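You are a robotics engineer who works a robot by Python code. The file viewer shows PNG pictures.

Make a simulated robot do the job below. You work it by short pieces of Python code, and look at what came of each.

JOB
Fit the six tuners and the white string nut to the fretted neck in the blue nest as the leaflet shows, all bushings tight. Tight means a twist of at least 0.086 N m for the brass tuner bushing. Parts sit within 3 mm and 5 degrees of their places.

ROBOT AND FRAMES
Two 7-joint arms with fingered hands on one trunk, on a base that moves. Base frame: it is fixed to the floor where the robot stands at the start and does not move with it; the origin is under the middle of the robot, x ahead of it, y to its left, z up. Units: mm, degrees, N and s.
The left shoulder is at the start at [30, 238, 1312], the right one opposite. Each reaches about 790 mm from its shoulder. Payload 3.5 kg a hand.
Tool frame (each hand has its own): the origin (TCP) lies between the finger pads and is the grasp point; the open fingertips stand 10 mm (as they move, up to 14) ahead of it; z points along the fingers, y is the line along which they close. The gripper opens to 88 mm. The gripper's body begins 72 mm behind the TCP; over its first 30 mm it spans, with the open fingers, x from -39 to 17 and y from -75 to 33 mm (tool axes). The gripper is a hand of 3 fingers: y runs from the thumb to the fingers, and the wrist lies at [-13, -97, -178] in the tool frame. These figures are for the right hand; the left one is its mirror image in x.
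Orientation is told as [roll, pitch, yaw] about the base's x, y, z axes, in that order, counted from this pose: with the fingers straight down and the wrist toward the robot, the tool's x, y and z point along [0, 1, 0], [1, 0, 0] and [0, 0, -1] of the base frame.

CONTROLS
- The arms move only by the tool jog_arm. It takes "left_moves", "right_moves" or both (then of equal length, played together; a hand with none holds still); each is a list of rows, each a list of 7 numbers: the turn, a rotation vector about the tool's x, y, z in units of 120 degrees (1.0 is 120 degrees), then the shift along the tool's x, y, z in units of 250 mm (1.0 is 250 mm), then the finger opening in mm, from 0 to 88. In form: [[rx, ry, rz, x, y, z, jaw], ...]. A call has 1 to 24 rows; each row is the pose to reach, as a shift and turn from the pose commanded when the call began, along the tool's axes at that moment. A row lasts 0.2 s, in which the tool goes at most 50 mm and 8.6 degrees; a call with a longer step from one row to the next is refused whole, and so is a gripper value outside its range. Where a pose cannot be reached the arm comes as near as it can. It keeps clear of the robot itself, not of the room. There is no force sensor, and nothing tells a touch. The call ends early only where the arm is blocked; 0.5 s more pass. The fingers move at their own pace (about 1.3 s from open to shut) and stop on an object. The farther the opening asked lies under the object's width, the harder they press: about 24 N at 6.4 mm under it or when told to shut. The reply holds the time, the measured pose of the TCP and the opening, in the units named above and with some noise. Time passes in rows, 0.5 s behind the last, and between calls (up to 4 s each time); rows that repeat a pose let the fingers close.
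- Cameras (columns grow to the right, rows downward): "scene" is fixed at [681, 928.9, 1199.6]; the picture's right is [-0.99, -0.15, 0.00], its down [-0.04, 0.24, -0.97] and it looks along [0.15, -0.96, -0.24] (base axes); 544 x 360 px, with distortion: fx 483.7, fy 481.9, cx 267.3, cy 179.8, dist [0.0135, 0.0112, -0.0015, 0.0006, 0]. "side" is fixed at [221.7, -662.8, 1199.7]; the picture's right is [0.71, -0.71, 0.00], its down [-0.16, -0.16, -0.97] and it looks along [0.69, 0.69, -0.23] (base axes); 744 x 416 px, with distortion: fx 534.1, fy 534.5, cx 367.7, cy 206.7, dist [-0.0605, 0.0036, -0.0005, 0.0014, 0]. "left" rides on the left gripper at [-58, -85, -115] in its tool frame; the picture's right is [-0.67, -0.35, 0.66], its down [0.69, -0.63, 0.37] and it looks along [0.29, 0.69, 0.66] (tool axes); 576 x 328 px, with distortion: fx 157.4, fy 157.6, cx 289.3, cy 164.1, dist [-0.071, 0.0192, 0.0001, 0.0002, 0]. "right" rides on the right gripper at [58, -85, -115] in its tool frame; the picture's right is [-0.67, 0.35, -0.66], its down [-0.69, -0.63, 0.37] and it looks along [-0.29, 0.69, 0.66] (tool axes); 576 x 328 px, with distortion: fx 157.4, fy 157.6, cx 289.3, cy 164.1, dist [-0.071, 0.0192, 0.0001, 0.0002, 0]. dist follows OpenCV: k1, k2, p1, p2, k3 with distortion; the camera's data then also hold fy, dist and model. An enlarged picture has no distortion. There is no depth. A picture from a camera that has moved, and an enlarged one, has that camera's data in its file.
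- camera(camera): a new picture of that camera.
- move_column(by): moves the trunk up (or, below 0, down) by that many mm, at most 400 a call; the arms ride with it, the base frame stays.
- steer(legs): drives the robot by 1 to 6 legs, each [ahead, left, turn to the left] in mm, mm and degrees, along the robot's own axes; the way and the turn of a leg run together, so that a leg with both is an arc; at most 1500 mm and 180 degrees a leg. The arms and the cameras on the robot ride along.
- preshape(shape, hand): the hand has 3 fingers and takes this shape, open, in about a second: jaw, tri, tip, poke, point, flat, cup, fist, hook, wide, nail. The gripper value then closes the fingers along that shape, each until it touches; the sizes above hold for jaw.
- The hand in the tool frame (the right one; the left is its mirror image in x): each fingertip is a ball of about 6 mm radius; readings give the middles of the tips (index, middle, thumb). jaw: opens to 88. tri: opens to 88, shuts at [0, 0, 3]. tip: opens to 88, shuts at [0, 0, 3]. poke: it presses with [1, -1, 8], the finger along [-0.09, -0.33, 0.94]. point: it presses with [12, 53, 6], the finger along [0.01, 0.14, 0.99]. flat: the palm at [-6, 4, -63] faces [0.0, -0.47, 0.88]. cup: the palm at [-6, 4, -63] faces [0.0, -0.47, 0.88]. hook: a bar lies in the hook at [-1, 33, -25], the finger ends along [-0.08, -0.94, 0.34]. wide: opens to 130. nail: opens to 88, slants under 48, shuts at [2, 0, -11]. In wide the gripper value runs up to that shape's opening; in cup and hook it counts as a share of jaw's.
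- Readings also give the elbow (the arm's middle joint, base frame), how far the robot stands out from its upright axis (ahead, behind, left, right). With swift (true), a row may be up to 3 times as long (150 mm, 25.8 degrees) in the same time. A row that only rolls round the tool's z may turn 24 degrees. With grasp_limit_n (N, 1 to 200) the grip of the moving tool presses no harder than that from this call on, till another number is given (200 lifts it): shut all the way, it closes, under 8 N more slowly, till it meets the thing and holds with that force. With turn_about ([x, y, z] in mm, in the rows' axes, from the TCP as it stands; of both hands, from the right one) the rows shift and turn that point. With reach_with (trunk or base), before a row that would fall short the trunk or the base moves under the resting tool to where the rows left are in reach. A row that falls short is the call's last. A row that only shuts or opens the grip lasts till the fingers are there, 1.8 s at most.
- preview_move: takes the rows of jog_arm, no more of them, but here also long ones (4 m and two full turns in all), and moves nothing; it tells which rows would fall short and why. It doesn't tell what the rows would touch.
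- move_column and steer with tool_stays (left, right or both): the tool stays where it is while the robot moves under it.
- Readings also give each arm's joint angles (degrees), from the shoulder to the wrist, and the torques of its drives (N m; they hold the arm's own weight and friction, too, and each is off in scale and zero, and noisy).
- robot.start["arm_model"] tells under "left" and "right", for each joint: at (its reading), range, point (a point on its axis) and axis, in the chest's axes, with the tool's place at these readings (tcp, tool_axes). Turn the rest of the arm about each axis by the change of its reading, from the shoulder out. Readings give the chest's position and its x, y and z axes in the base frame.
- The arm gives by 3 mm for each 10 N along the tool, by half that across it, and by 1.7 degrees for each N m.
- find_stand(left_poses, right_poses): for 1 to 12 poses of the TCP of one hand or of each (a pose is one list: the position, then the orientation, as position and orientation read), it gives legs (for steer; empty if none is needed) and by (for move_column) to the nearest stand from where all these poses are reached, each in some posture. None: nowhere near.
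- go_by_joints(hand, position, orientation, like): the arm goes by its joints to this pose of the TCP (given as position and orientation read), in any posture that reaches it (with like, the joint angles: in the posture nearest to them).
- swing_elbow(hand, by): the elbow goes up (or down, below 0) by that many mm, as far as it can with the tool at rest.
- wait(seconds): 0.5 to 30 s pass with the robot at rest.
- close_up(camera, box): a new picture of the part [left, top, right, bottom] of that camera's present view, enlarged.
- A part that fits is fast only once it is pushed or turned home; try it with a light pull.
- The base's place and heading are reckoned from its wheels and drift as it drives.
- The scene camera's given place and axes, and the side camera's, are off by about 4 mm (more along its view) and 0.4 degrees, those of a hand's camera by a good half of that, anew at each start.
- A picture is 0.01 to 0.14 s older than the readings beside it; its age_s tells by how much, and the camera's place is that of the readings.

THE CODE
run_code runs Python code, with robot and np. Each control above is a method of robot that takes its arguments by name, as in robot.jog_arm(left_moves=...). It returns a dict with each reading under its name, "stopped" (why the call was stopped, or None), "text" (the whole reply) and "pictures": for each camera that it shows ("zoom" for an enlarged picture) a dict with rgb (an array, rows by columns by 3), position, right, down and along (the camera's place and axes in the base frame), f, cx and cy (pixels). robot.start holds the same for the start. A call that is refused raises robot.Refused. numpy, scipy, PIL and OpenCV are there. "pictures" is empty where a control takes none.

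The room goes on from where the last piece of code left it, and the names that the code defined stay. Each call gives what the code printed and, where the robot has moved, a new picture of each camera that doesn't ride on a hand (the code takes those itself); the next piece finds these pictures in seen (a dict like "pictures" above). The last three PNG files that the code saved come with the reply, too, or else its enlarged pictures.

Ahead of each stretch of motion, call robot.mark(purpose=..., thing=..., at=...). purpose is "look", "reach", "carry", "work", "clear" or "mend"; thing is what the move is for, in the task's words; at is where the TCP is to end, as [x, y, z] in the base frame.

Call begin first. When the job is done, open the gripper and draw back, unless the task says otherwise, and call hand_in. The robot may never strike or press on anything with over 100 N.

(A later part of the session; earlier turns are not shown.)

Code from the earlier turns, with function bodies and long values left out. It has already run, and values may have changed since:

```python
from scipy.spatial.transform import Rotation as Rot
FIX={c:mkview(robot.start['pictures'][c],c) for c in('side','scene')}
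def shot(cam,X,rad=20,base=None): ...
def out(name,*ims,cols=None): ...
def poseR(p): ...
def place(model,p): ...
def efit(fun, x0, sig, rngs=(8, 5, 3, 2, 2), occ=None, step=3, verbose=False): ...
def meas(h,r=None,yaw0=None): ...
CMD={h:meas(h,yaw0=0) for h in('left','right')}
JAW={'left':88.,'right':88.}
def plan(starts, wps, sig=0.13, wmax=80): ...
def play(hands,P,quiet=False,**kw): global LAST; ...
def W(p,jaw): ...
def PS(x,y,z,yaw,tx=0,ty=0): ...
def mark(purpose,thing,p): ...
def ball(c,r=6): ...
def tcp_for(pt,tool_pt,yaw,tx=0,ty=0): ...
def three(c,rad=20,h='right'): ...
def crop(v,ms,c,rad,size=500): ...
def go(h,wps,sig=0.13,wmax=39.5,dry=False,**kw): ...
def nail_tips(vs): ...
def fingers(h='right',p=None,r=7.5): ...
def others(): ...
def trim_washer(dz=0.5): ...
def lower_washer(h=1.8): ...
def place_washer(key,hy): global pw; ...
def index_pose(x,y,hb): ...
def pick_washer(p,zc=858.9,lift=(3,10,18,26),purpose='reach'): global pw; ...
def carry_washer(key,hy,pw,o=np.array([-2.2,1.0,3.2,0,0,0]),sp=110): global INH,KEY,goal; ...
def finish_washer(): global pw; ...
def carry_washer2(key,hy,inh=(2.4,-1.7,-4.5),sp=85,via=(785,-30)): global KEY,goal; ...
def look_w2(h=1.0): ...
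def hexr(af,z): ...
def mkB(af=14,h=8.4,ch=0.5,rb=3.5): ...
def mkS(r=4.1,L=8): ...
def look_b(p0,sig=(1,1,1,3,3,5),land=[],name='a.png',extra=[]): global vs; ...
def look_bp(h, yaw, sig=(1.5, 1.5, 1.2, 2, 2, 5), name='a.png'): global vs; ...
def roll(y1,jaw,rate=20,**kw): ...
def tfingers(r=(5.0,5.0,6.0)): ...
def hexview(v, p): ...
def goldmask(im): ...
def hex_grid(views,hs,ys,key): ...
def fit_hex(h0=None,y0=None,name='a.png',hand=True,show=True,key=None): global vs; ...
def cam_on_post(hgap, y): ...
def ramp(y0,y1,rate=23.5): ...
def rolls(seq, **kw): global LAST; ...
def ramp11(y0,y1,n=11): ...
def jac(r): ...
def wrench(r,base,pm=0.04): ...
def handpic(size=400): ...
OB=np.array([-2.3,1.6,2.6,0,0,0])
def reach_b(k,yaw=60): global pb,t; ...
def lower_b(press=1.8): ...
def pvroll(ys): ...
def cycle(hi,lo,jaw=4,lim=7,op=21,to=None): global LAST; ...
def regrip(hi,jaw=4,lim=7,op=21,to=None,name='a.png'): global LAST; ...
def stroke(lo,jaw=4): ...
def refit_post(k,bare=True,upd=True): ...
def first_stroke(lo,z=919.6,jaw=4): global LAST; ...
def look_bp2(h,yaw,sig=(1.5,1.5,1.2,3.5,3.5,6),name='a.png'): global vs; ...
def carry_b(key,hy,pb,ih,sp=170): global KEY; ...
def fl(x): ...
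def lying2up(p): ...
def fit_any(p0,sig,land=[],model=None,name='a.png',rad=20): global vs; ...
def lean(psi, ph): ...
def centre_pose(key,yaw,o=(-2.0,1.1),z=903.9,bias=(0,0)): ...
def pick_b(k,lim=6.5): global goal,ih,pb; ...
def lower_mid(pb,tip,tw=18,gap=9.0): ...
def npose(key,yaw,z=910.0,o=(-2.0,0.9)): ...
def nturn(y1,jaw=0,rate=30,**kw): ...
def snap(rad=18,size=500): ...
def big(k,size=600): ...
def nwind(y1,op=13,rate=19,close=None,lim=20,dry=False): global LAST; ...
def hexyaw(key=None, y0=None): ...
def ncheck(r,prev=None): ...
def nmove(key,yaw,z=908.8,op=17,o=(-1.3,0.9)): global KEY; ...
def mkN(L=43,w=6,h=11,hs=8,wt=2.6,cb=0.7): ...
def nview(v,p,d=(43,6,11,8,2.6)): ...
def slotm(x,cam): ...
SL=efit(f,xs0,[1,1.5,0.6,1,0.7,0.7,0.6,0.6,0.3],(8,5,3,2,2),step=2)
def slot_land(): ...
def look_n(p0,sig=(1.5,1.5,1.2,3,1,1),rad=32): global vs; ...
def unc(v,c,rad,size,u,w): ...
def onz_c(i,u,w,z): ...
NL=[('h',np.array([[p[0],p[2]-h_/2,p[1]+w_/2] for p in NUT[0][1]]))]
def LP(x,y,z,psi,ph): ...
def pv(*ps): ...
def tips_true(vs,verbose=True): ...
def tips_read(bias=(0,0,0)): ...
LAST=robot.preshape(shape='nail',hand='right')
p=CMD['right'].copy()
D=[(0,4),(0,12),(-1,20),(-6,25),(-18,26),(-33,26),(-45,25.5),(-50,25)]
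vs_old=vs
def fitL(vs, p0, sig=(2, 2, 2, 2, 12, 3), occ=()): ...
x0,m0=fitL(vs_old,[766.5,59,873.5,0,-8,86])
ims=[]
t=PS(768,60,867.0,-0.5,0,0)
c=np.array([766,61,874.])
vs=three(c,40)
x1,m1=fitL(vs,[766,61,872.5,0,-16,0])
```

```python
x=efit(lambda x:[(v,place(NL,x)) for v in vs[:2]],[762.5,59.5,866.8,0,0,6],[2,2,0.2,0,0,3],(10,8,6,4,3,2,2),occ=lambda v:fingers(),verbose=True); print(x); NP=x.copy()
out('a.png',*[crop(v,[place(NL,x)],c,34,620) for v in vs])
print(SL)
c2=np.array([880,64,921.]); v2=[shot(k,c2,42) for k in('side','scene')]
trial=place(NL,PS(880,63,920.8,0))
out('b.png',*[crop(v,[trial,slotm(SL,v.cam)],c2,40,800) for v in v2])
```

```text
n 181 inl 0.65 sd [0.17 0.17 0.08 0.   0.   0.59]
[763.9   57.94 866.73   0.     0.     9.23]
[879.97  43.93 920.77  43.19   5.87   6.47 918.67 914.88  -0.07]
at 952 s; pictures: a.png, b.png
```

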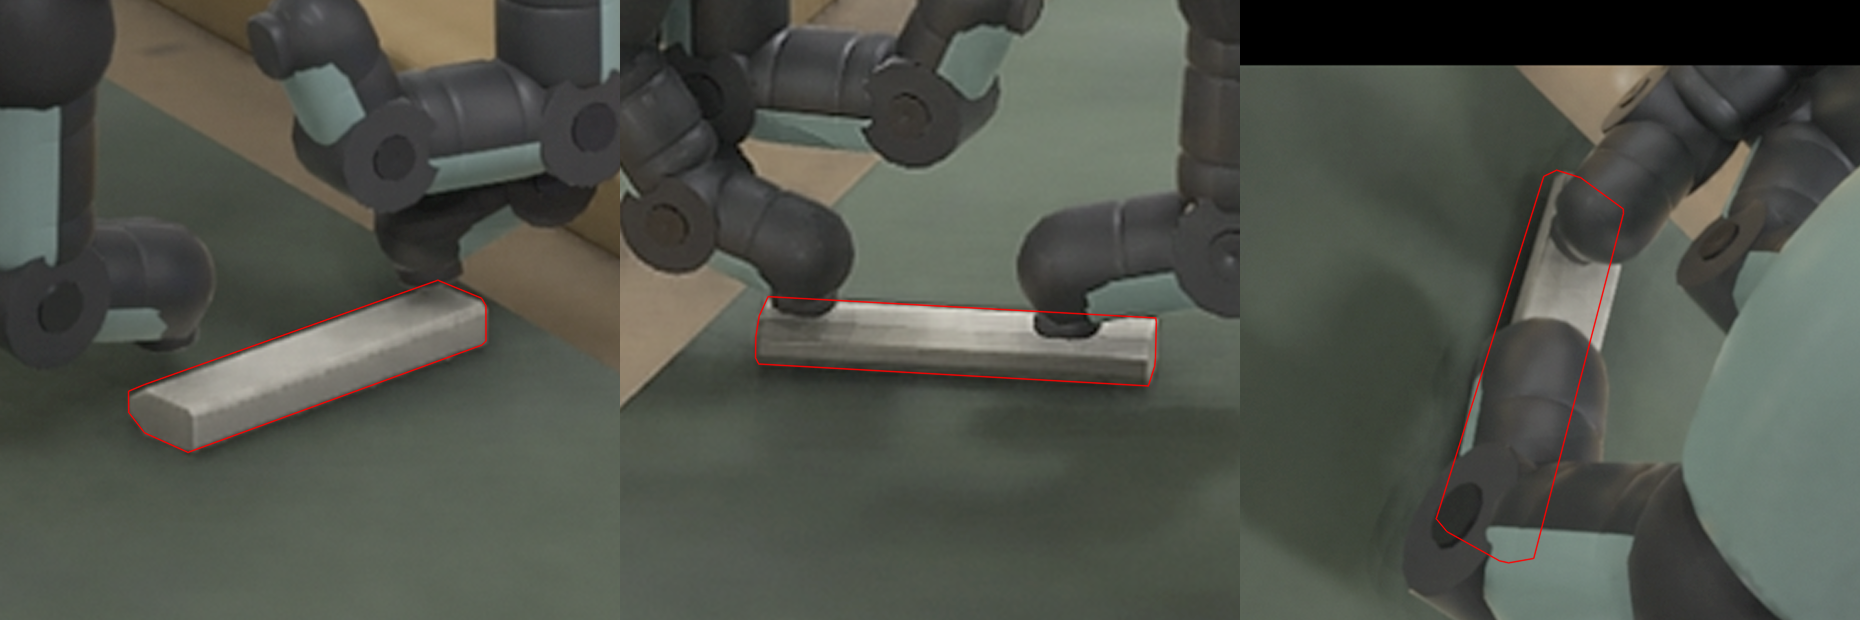

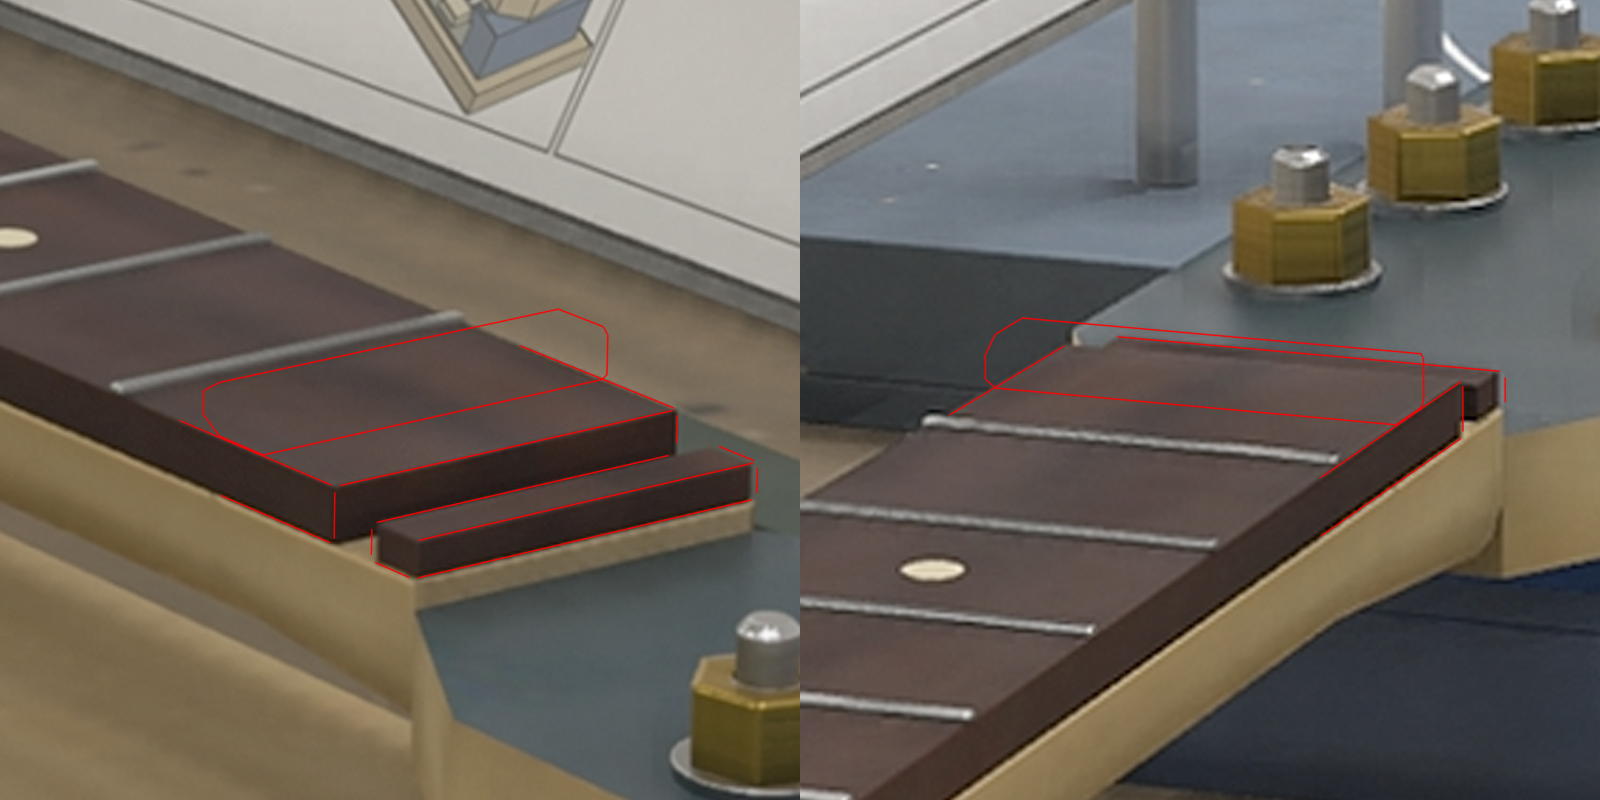

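```python
ctr=NP[:3]+poseR(NP)@np.array([0,-1.0,0])
g=tcp_for(ctr+[2.2,-0.8,0],[0.6,-0.8,0],NP[5]); g[2]=859.4; print(g)
p=CMD['right'].copy(); h0=g.copy(); h0[2]=870
mark('mend','white string nut',g)
go('right',[(p+[0,0,3,0,0,0],0,20),(h0,47,10,0.45),(h0+[0,0,-1,0,0,0],47,10,0.35),(g+[0,0,3,0,0,0],47,20),(g,47,8)],grasp_limit_n=8)
print(LAST['right_fingertips'],meas('right'))
c=np.array([764,58,872.]); vs=three(c,44); B=nail_tips(vs)
x=efit(lambda x:[(v,place(NL,x)) for v in vs[:2]],NP,[1,1,0.1,0,0,2],(4,3,2,2),occ=lambda v:fingers(),verbose=True); print(x)
out('a.png',*[crop(v,[place(NL,x)]+[[ball(b,5.55)] for b in B],c,42,620) for v in vs])
for b in B+tips_read(): print(poseR(x).T@(b-x[:3]))
```

```text
[767.14  55.69 859.4    0.     0.     9.23]
t 954.1 right cmd [767.14  55.69 859.4    0.     0.     9.23] meas-cmd [-0.28  0.99  3.4   0.21 -0.07 -0.43] open 47.0 elbow [ 490. -189. 1100.] q [  8.  49. -47. 118.  26. -69.  74.]
[[-0.6, 28.6, -10.8], [-6.8, -2.9, -38.5], [-0.3, -30.2, -10.6]] [766.86  56.67 862.8    0.21  -0.07   8.8 ]
tip 0 [794.49  61.48 873.65] [-0.71  1.06  0.  ] 0.57
tip 2 [736.68  53.15 873.58] [-0.37  1.43  0.23] 0.52
n 174 inl 0.62 sd [0.22 0.17 0.06 0.   0.   0.67]
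[763.81  58.04 866.71   0.     0.     9.03]
[30.85 -1.42  6.94]
[-27.56  -0.57   6.87]
[31.38 -2.58  6.94]
[-27.42  -2.04   6.64]
at 954 s; pictures: scene, side, a.png
```

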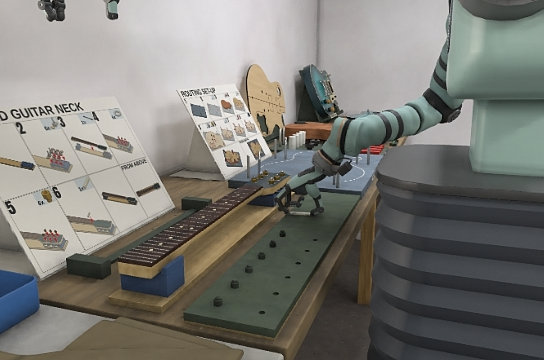

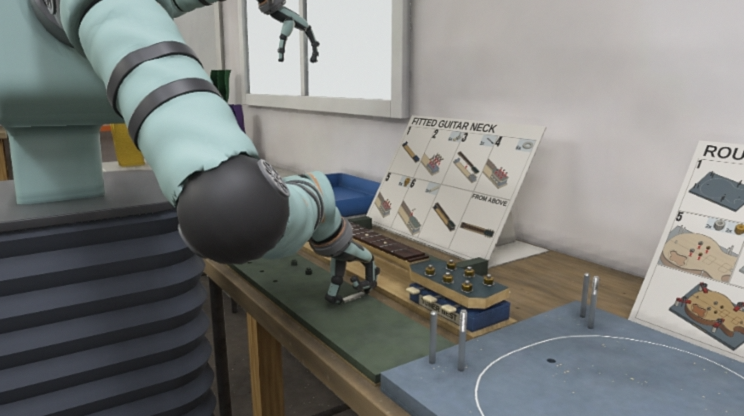

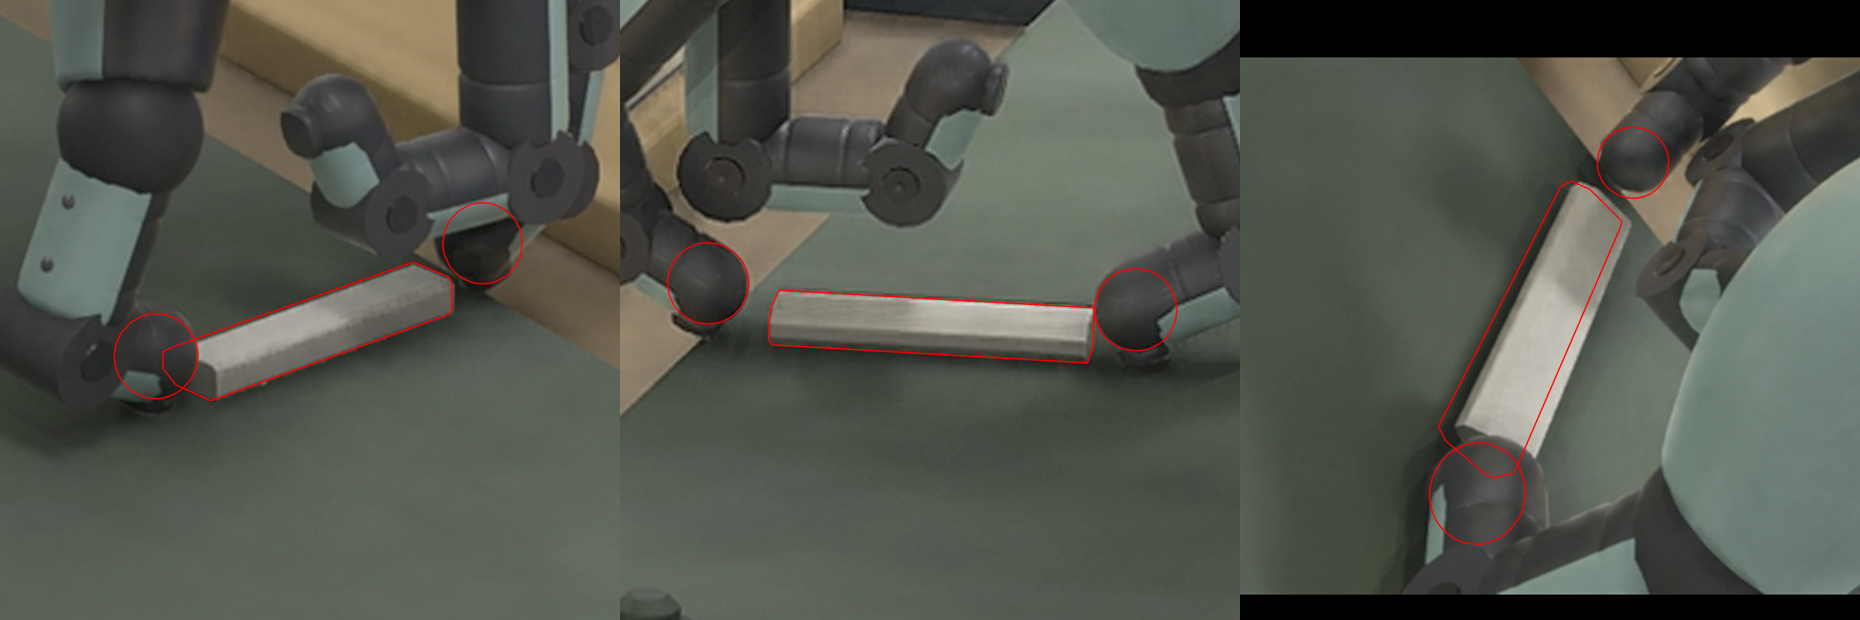

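```python
NP=x.copy(); p=CMD['right']+[-1.2,-0.8,0,0,0,0]
play(['right'],np.array([W(p,0),W(p,0),W(p,0)]),grasp_limit_n=5)
print(LAST['right_fingertips'],meas('right'))
vs=three(c,44)
x=efit(lambda x:[(v,place(NL,x)) for v in vs[:2]],NP,[1.5,1,0.1,0,0,2],(6,4,3,2,2),occ=lambda v:fingers(),verbose=True); print(x)
out('a.png',*[crop(v,[place(NL,x)],c,40,620) for v in vs])
for b in tips_read(): print(poseR(x).T@(b-x[:3]))
T_=tips_read(); mid=(T_[0]+T_[1])/2; print('mid-nut',mid-x[:3],'mid-meas',mid-meas('right')[:3])
e=PS(882.0,61.0,916.2,0.2)
wp=[(p+[0,0,10,0,0,0],0,70),(PS(797,56.5,925,6),0,140),(PS(878,60.8,926,0.5),0,140),(e,0,50)]
P=plan([W(CMD['right'],0)],[([W(w[0],w[1])],)+tuple(w[2:]) for w in wp],0.11,39.5); print(P.round(1))
print(go('right',wp,sig=0.11,dry=True).split('\n')[0])
```

```text
t 955.2 right cmd [765.94  54.89 859.4    0.     0.     9.23] meas-cmd [-1.81  1.16  3.5   0.23 -0.17 -0.43] open 39.0 elbow [ 490. -188. 1099.] q [  8.  49. -47. 118.  26. -69.  74.]
[[0.8, 25.4, -11.6], [-7.4, -2.8, -43.1], [0.9, -26.4, -11.3]] [764.13  56.04 862.9    0.23  -0.17   8.8 ]
n 159 inl 0.59 sd [0.33 0.18 0.07 0.   0.   0.66]
[763.47  57.86 866.71   0.     0.     8.79]
[25.74 -1.14  7.88]
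[-26.06  -1.04   7.4 ]
mid-nut [ 0.01 -1.1   7.64] mid-meas [-0.66  0.72 11.45]
[[766.4  54.9 863.5   0.    0.    9.2   0. ]
 [771.8  55.2 878.7   0.    0.    8.6   0. ]
 [783.9  55.8 901.2   0.    0.    7.4   0. ]
 [800.1  56.7 919.7   0.    0.    5.9   0. ]
 [824.2  57.9 925.1   0.    0.    4.2   0. ]
 [850.9  59.4 925.6   0.    0.    2.3   0. ]
 [872.7  60.5 923.9   0.    0.    0.9   0. ]
 [880.8  60.9 918.6   0.    0.    0.3   0. ]
 [882.   61.  916.2   0.    0.    0.2   0. ]]
every row is in reach
at 955 s; pictures: scene, side, a.png
```

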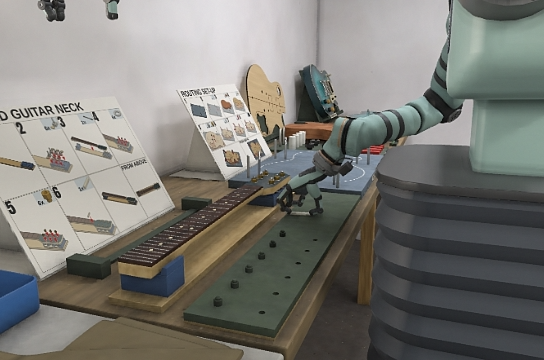

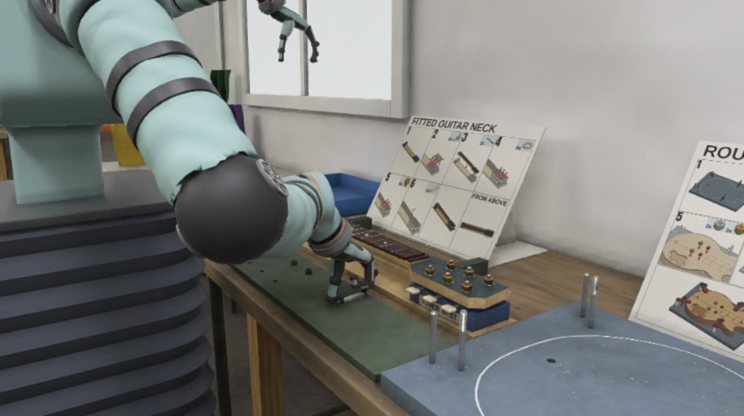

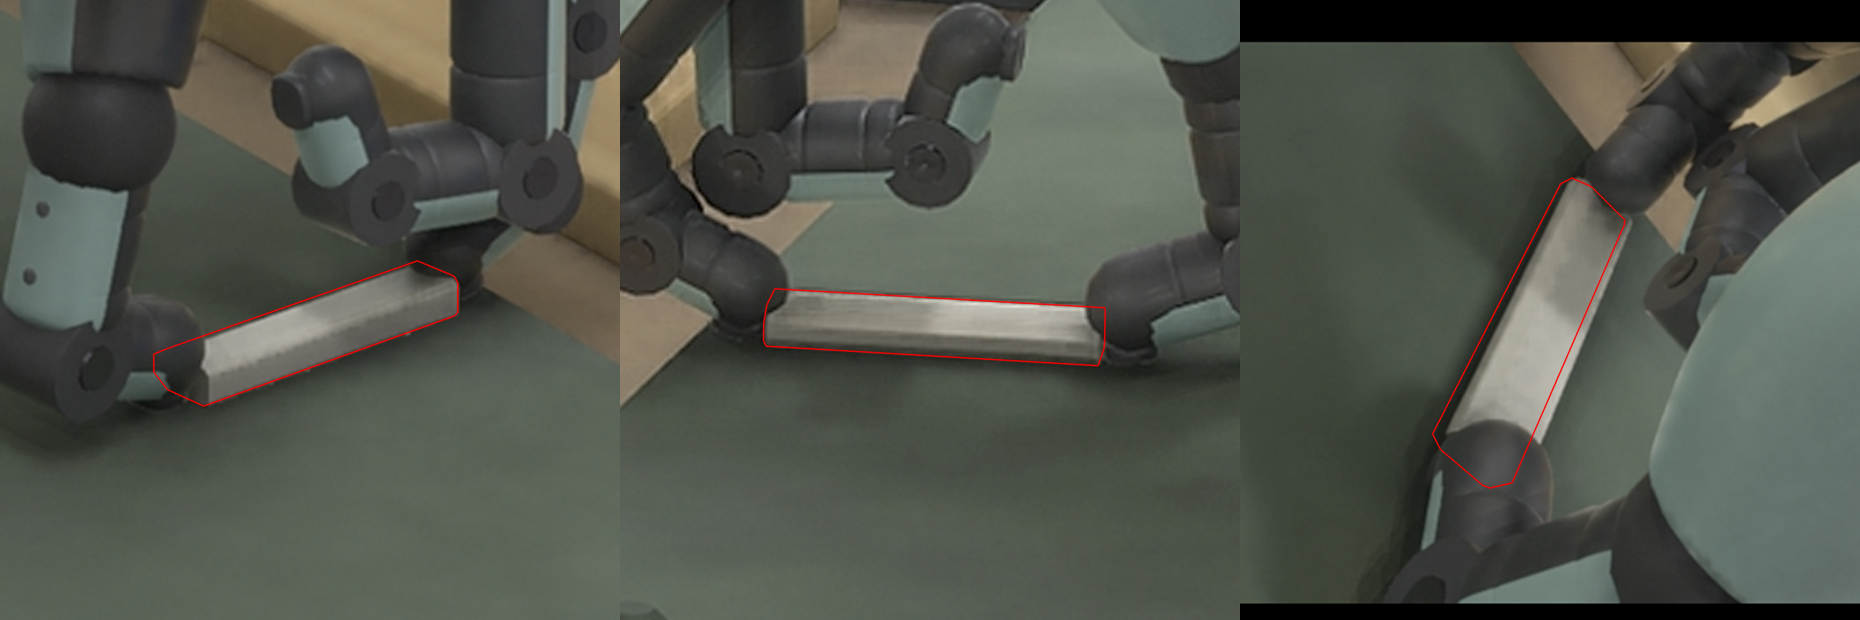

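```python
e=PS(882.0,60.2,916.0,0.4)
wp=[(p+[0,0,10,0,0,0],0,70),(PS(797,56.5,925,6),0,140),(PS(878,60,926,0.7),0,140),(e,0,50)]
P=plan([W(CMD['right'],0)],[([W(w[0],w[1])],)+tuple(w[2:]) for w in wp],0.11,39.5)
mark('mend','white string nut',e)
play(['right'],np.vstack([W(p+[0,0,0.5,0,0,0],0),P]))
print(LAST['right_fingertips'],meas('right'))
c=np.array([880,62,925.]); vs=three(c,44)
x1,m1=fitL(vs,[880,63,923.6,0,0,0],sig=(2,2,1,2,8,3))
out('a.png',*[crop(v,[m1],c,40,620) for v in vs])
```

```text
t 957.7 right cmd [882.   60.2 916.    0.    0.    0.4] meas-cmd [-1.15  1.21  3.2   0.2   0.   -0.3 ] open 37.8 elbow [ 576. -149. 1104.] q [ 25.  42. -42. 106.  42. -82.  77.]
[[0.7, 23.8, -11.4], [-6.9, -2.4, -47.1], [0.4, -25.7, -10.3]] [880.85  61.41 919.2    0.2    0.     0.1 ]
n 149 inl 0.77 sd [0.38 0.25 0.09 0.39 1.2  1.  ]
[879.56  61.69 924.29   0.14 -22.32   0.29]
at 958 s; pictures: scene, side, a.png
```

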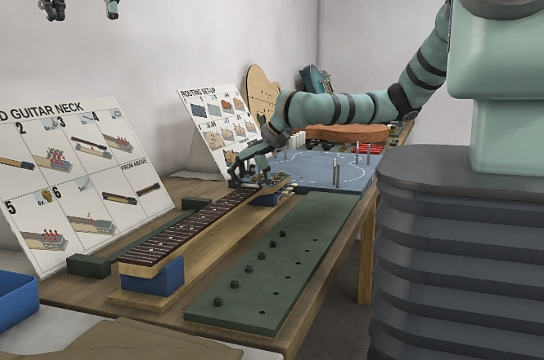

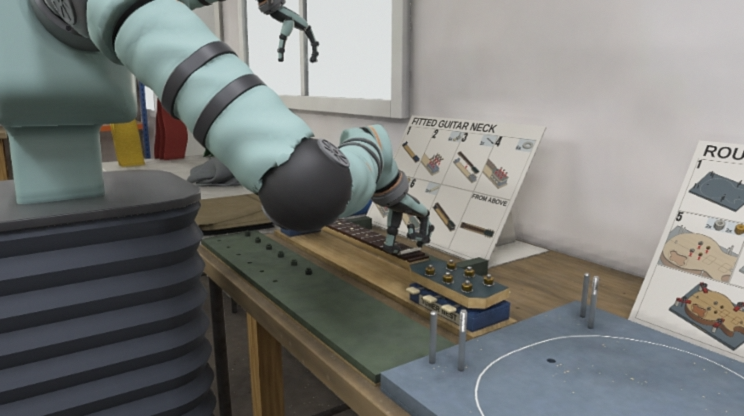

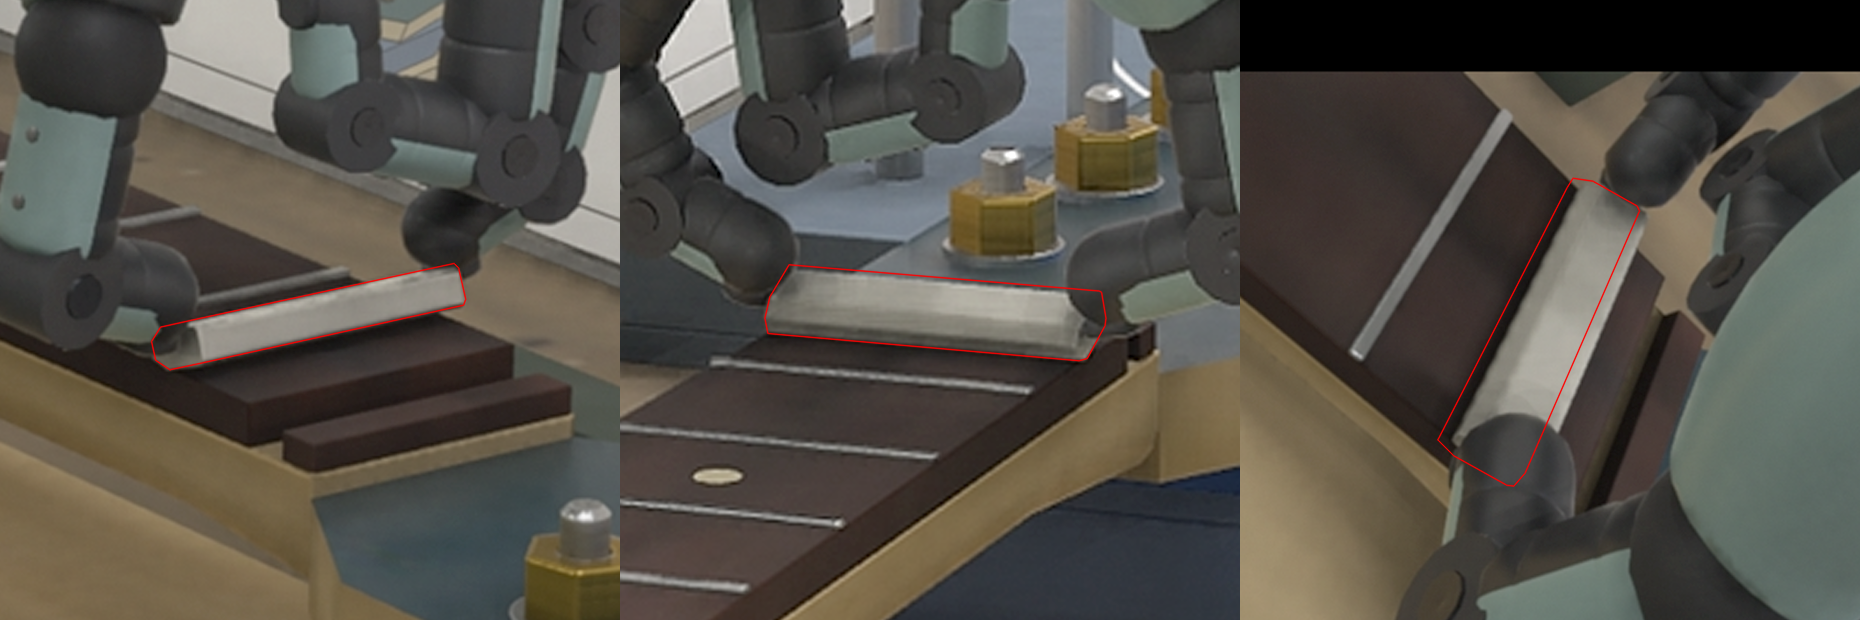

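```python
p=CMD['right'].copy()
mark('mend','white string nut',p+[0,0,14,0,0,0])
play(['right'],np.array([W(p,48),W(p+[0,0,1,0,0,0],48),W(p+[0,0,6,0,0,0],56),W(p+[0,0,12,0,0,0],70),W(p+[0,0,14,0,0,0],80)]))
LAST=robot.preshape(shape='tip',hand='right'); JAW['right']=88.0
vs=three(c,44)
x=efit(lambda x:[(v,place(NL,x)) for v in vs[:2]],[879.6,61,920.8,0,0,0],[1.5,1.5,0.2,0,0,2],(8,6,4,3,2,2),occ=lambda v:fingers(),verbose=True); print(x); NP=x.copy()
out('a.png',*[crop(v,[place(NL,x)],c,40,620) for v in vs])
```

```text
t 960.0 right cmd [882.   60.2 930.    0.    0.    0.4] meas-cmd [-3.21  0.3   3.2   0.2   0.   -0.3 ] open 79.0 elbow [ 579. -158. 1109.] q [ 26.  44. -42. 108.  44. -84.  78.]
n 193 inl 0.63 sd [0.17 0.19 0.08 0.   0.   0.72]
[879.42  61.24 920.6    0.     0.    -0.08]
at 961 s; pictures: scene, side, a.png
```

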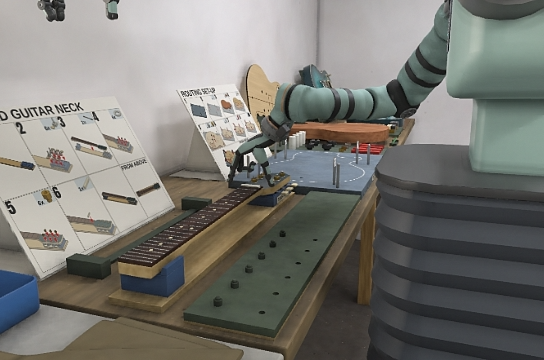

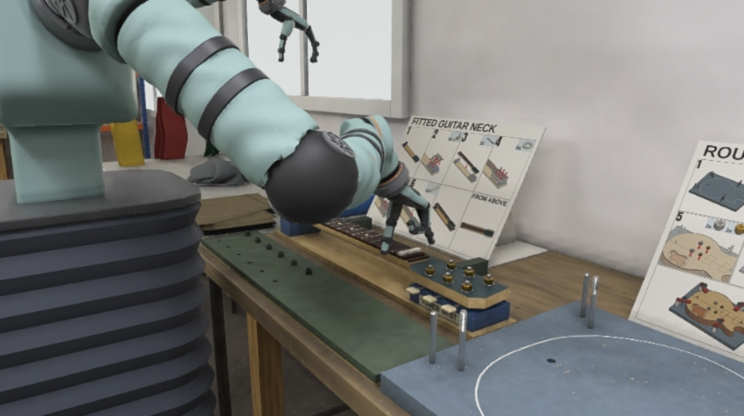

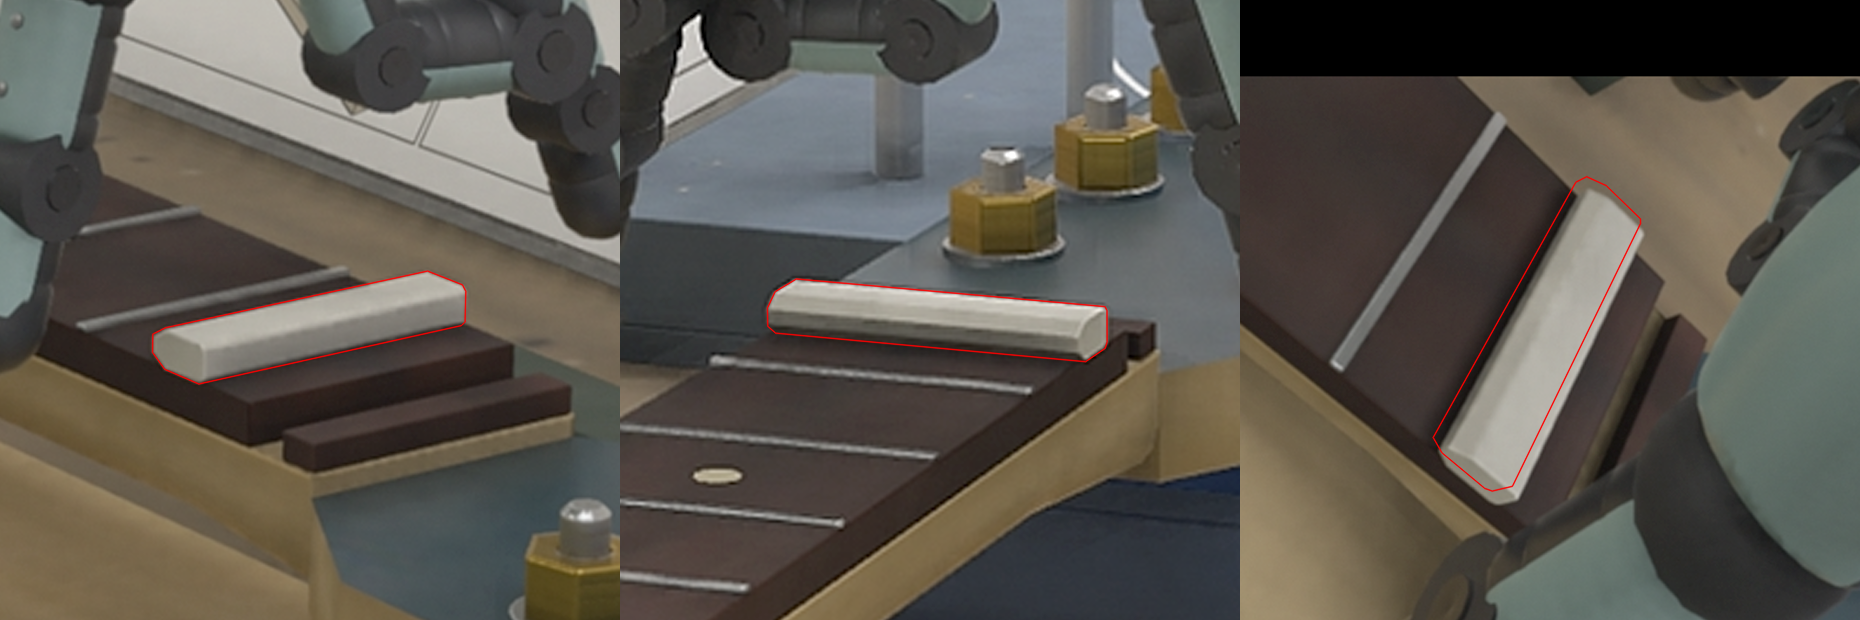

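```python
TP=np.array([0.3,-0.8,3.0]); print(OB)
def gp(pt,ph,yaw=0.3,ty=0,ob=OB): return tcp_for(np.array(pt)-ob,TP,yaw,-ph,ty)
GP=NP[:3]+[0.2,1.5,3.6]
g=gp(GP,60); print(g,GP)
wp=[(gp(GP+[0,0,4],30),66,60),(g,53,60)]
print(go('right',wp,dry=True).split('\n')[0])
mark('mend','white string nut',g)
go('right',wp)
print(LAST['right_fingertips'])
c=np.array([880,62,925.]); vs=three(c,46); B=tips_true(vs)
out('a.png',*[crop(v,[place(NL,NP)]+[[ball(b,5.55)] for b in B],c,44,620) for v in vs])
for b in B+tips_read(): print(poseR(NP).T@(b-NP[:3]))
```

```text
[-2.3  1.6  2.6  0.   0.   0. ]
Traceback (most recent call last):
  File "code369", line 4, in <module>
    g=gp(GP,60); print(g,GP)
  File "code369", line 2, in gp
    def gp(pt,ph,yaw=0.3,ty=0,ob=OB): return tcp_for(np.array(pt)-ob,TP,yaw,-ph,ty)
                                                     ~~~~~~~~~~~~^~~
ValueError: operands could not be broadcast together with shapes (3,) (6,)
at 961 s; pictures: none, as the robot has not moved
```

```python
def gp(pt,ph,yaw=0.3,ty=0,ob=OB[:3]): return tcp_for(np.array(pt)-ob,TP,yaw,-ph,ty)
GP=NP[:3]+[0.2,1.5,3.6]
g=gp(GP,60); print(g,GP)
wp=[(gp(GP+[0,0,4],30),66,60),(g,53,60)]
t_=go('right',wp,dry=True).split('\n')[0]; print(t_); assert 'every row' in t_
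mark('mend','white string nut',g)
go('right',wp)
print(LAST['right_fingertips'])
c=np.array([880,62,925.]); vs=three(c,46); B=tips_true(vs)
out('a.png',*[crop(v,[place(NL,NP)]+[[ball(b,5.55)] for b in B],c,44,620) for v in vs])
for b in B+tips_read(): print(poseR(NP).T@(b-NP[:3]))
```

```text
[882.72  63.59 923.36 -60.     0.     0.3 ] [879.62  62.74 924.2 ]
every row is in reach
t 964.4 right cmd [882.72  63.59 923.36 -60.     0.     0.3 ] meas-cmd [-1.95  0.35  2.14 -0.   -0.06 -0.36] open 52.8 elbow [ 631.  -29. 1078.] q [  37.   19.  -61.   83.   28. -135.   84.]
[[0.1, 31.9, 3.1], [-7.5, -2.6, -41.2], [0.3, -32.8, 3.0]]
tip 0 [912.44  62.34 924.81] [-0.23  1.03  0.89] 0.79
tip 2 [848.22  61.83 925.  ] [0.24 0.34 1.32] 0.53
[33.02  1.14  4.21]
[-31.2    0.55   4.4 ]
[33.25  0.11  3.31]
[-31.45   0.21   3.08]
at 964 s; pictures: scene, side, a.png
```

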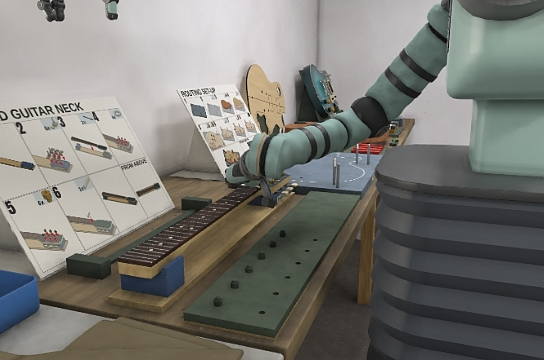

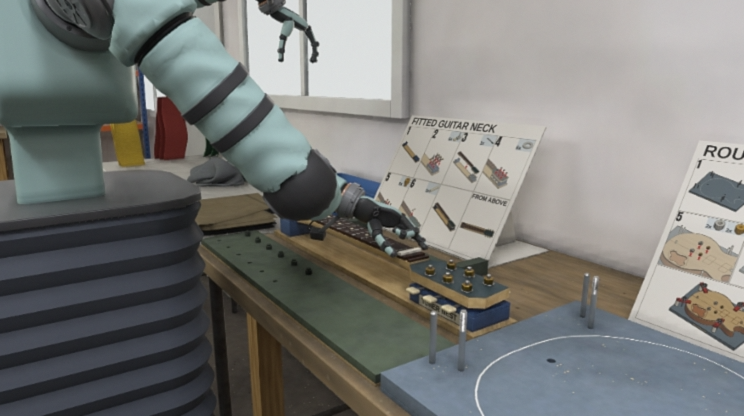

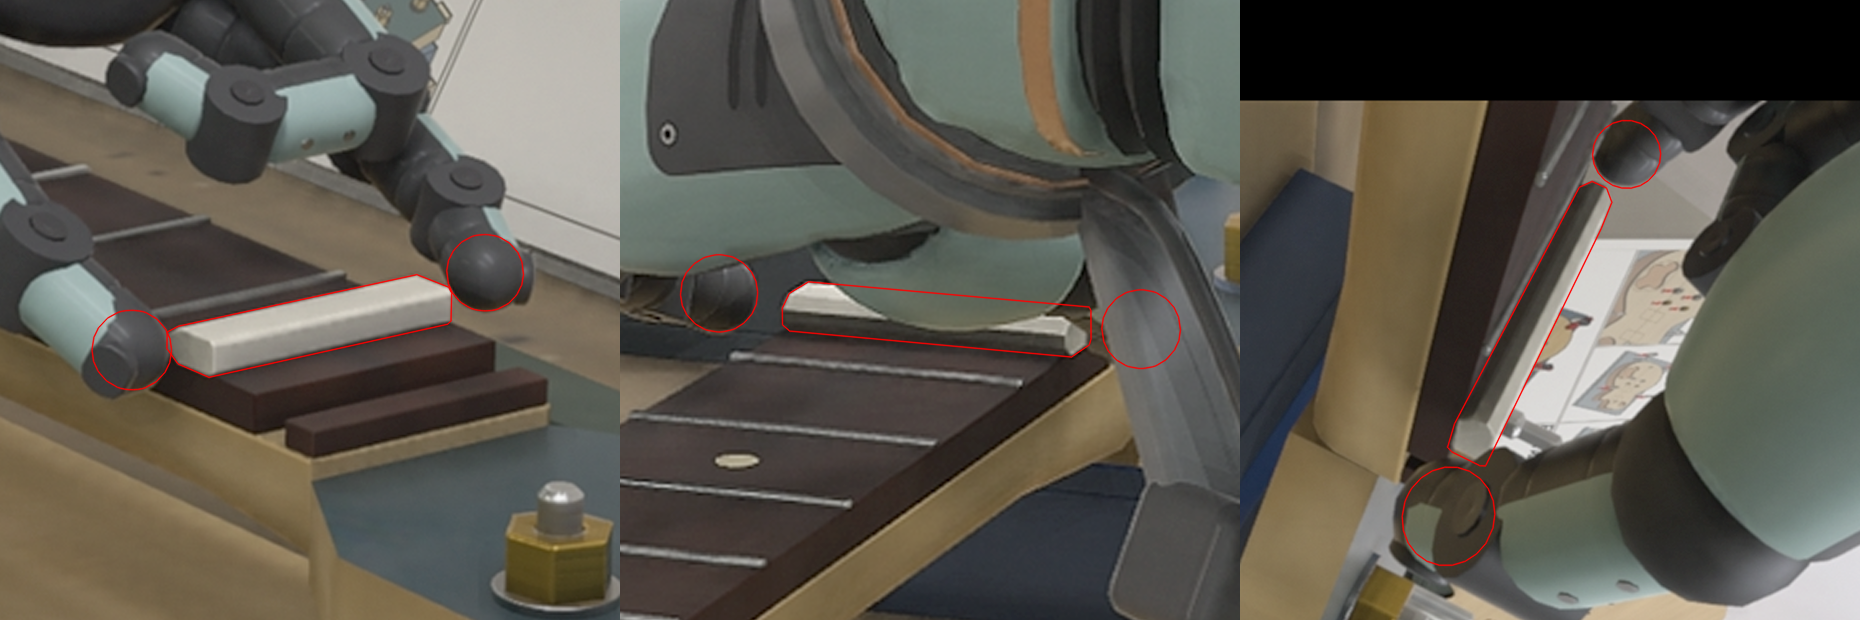

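```python
g=CMD['right']+[-0.6,-0.2,-1.5,0,0,0]
play(['right'],np.array([W(g,47),W(g,47)]),grasp_limit_n=8)
print(LAST['right_fingertips'])
vs=three(c,40); B=tips_true(vs)
out('a.png',*[crop(v,[place(NL,NP)]+[[ball(b,5.55)] for b in B],c,40,620) for v in vs])
for b in B+tips_read(): print(poseR(NP).T@(b-NP[:3]))
```

```text
t 965.1 right cmd [882.12  63.39 921.86 -60.     0.     0.3 ] meas-cmd [-0.81 -0.16  3.44 -0.    0.04 -0.46] open 45.8 elbow [ 631.  -29. 1078.] q [  37.   19.  -61.   83.   28. -135.   84.]
[[-0.7, 27.6, 3.2], [-6.7, -2.6, -39.1], [0.6, -29.8, 2.1]]
tip 0 [908.84  60.47 923.85] [-0.07  0.41 -0.51] 0.7
tip 2 [852.07  61.65 923.76] [ 0.56 -0.11  0.08] 0.36
[29.43 -0.73  3.24]
[-27.35   0.37   3.15]
[29.49 -1.14  3.75]
[-27.9    0.49   3.07]
at 965 s; pictures: scene, side, a.png
```

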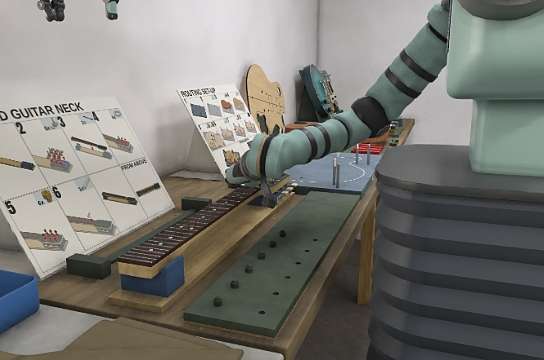

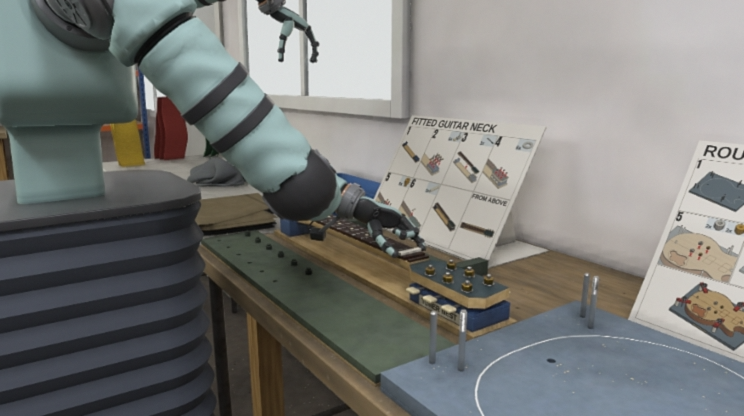

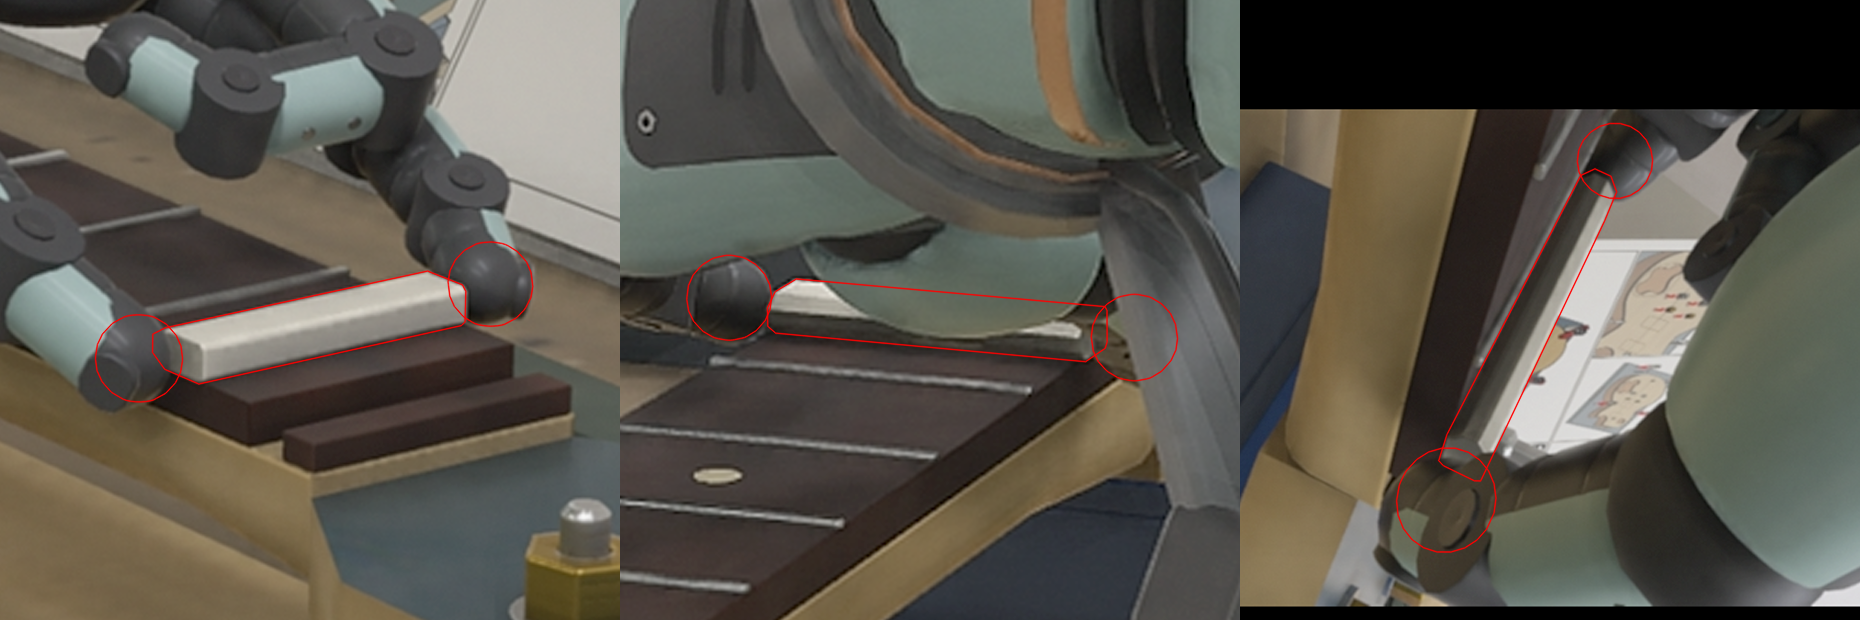

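```python
g=CMD['right']+[-0.3,0.8,0,0,0,0.6]
play(['right'],np.array([W(g,0),W(g,0),W(g,0),W(g,0)]),grasp_limit_n=5)
print(LAST['right_fingertips'])
vs=three(c,40); B=tips_true(vs)
x1,m1=fitL(vs,[879.6,61.2,923.4,0,0,0],sig=(1,1,0.5,1,6,2))
out('a.png',*[crop(v,[m1]+[[ball(b,5.55)] for b in B],c,36,620) for v in vs])
for b in B+tips_read(): print(poseR(NP).T@(b-NP[:3]))
```

```text
t 966.4 right cmd [881.82  64.19 921.86 -60.     0.     0.9 ] meas-cmd [-1.38  0.4   5.14 -0.   -0.13 -0.43] open 24.9 elbow [ 632.  -31. 1077.] q [  37.   19.  -61.   84.   28. -135.   84.]
[[0.0, 20.8, 3.1], [-6.7, -2.6, -39.1], [-0.8, -18.4, 3.4]]
tip 0 [900.29  63.51 924.32] [-0.95  1.49 -1.02] 0.46
tip 2 [861.11  60.34 925.37] [-0.94 -0.81 -0.72] 0.43
n 81 inl 0.13 sd [1.   0.65 0.22 0.89 4.92 1.88]
[879.6   62.14 924.42  -0.02   0.48  -0.25]
[20.87  2.29  3.72]
[-18.31  -0.93   4.76]
[21.82  0.8   4.74]
[-17.37  -0.12   5.48]
at 967 s; pictures: scene, side, a.png
```

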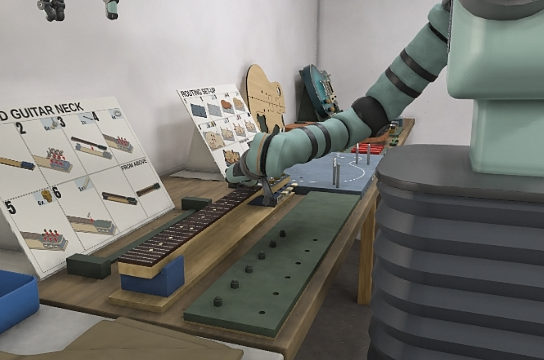

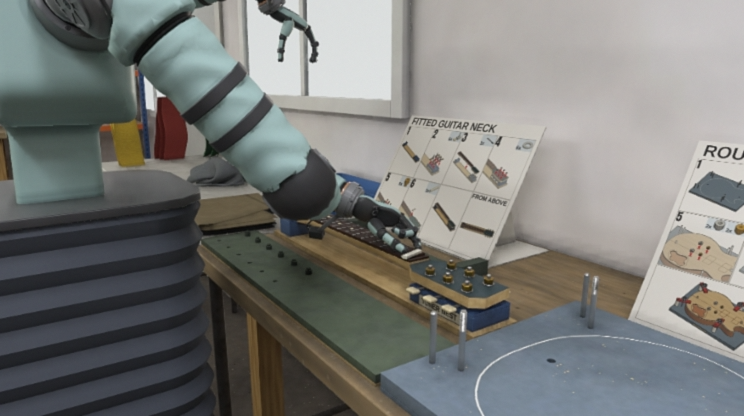

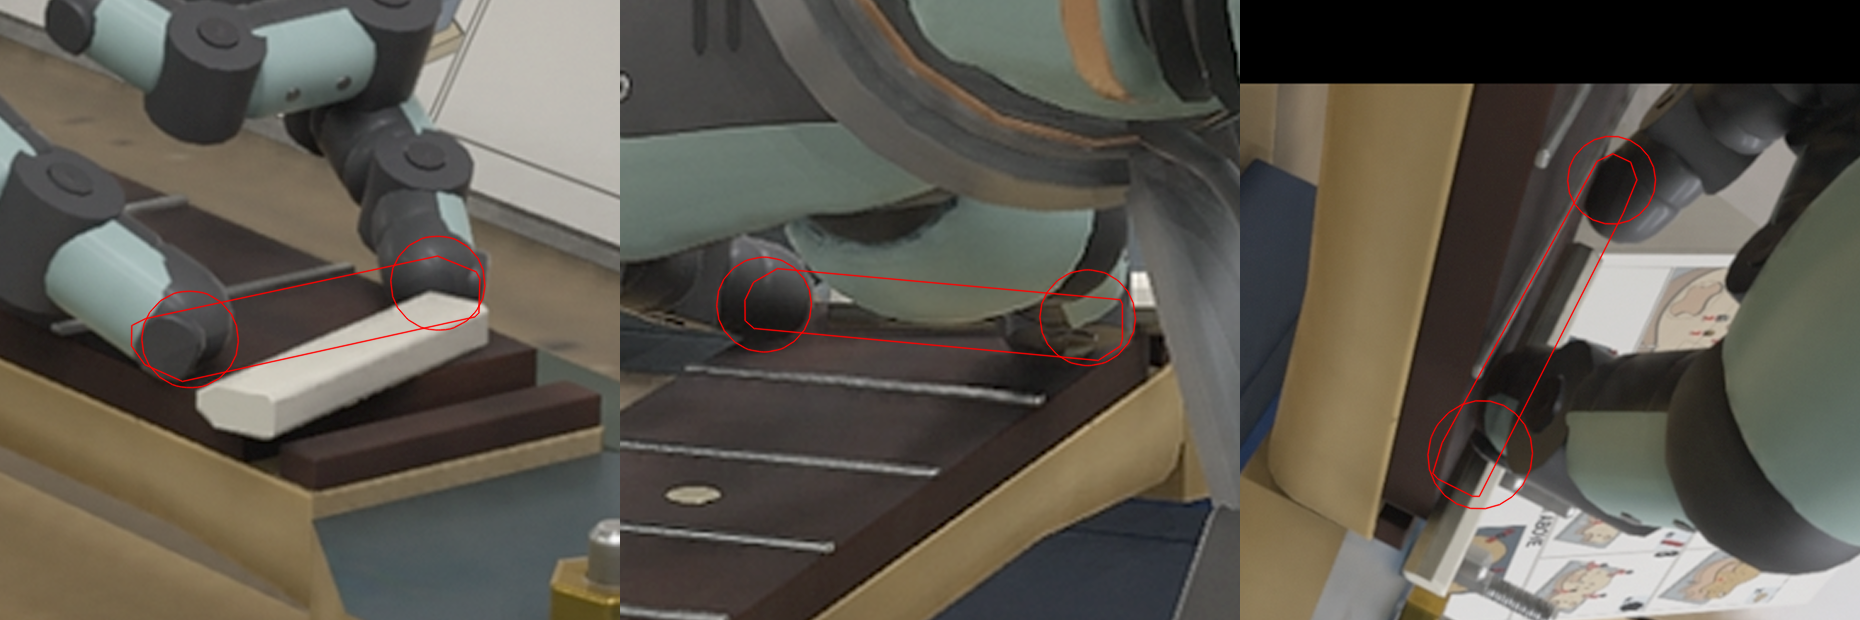

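```python
c=np.array([879,50,923.]); v2=[shot('side',c,34),shot('scene',c,34),shot('right',c,40)]
def onz_px(v,c,rad,size,u,w,z): p=unc(v,c,rad,size,u,w); return v.onz(p[0],p[1],z)
cc=np.array([880,62,925.]); print(onz_px(vs[0],cc,36,620,274,400,926.3),onz_px(vs[0],cc,36,620,487,305,926.3))
a=onz_px(vs[0],cc,36,620,274,400,926.0); b=onz_px(vs[0],cc,36,620,487,305,926.0); ya=np.degrees(np.arctan2(*(b-a)[1::-1])); m=(a+b)/2+5*np.array([-np.sin(np.radians(ya)),np.cos(np.radians(ya)),0])
x=efit(lambda x:[(v2[0],place(NL,x))],[m[0],m[1],920.7,0,0,ya],[2,2,0.05,0,0,3],(8,6,4,3,2,2),occ=lambda v:[],verbose=True); print(x); NP=x.copy()
out('a.png',*[crop(v,[place(NL,x)],c,32,620) for v in v2]); print(place(NL,x)[0][1].round(1)); print(tips_read())
out('b.png',crop(v2[0],[],c,30,1000))
```

```text
[853.76  35.39 926.3 ] [895.63  48.85 926.3 ]
n 97 inl 0.96 sd [0.27 0.22 0.05 0.   0.   0.61]
[873.67  46.91 920.7    0.     0.    14.06]
[[854.1  36.6 921.4]
 [854.1  36.6 925.5]
 [853.9  37.3 926.2]
 [852.2  44.2 926.2]
 [851.5  46.8 924.7]
 [851.5  46.8 922.2]
 [852.2  44.2 920.7]
 [853.9  37.3 920.7]
 [895.8  47.1 921.4]
 [895.8  47.1 925.5]
 [895.6  47.7 926.2]
 [893.9  54.7 926.2]
 [893.3  57.2 924.7]
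 [893.3  57.2 922.2]
 [893.9  54.7 920.7]
 [895.6  47.7 920.7]]
[array([901.24,  62.02, 925.34]), array([862.05,  61.15, 926.09])]
at 972 s; pictures: a.png, b.png
```

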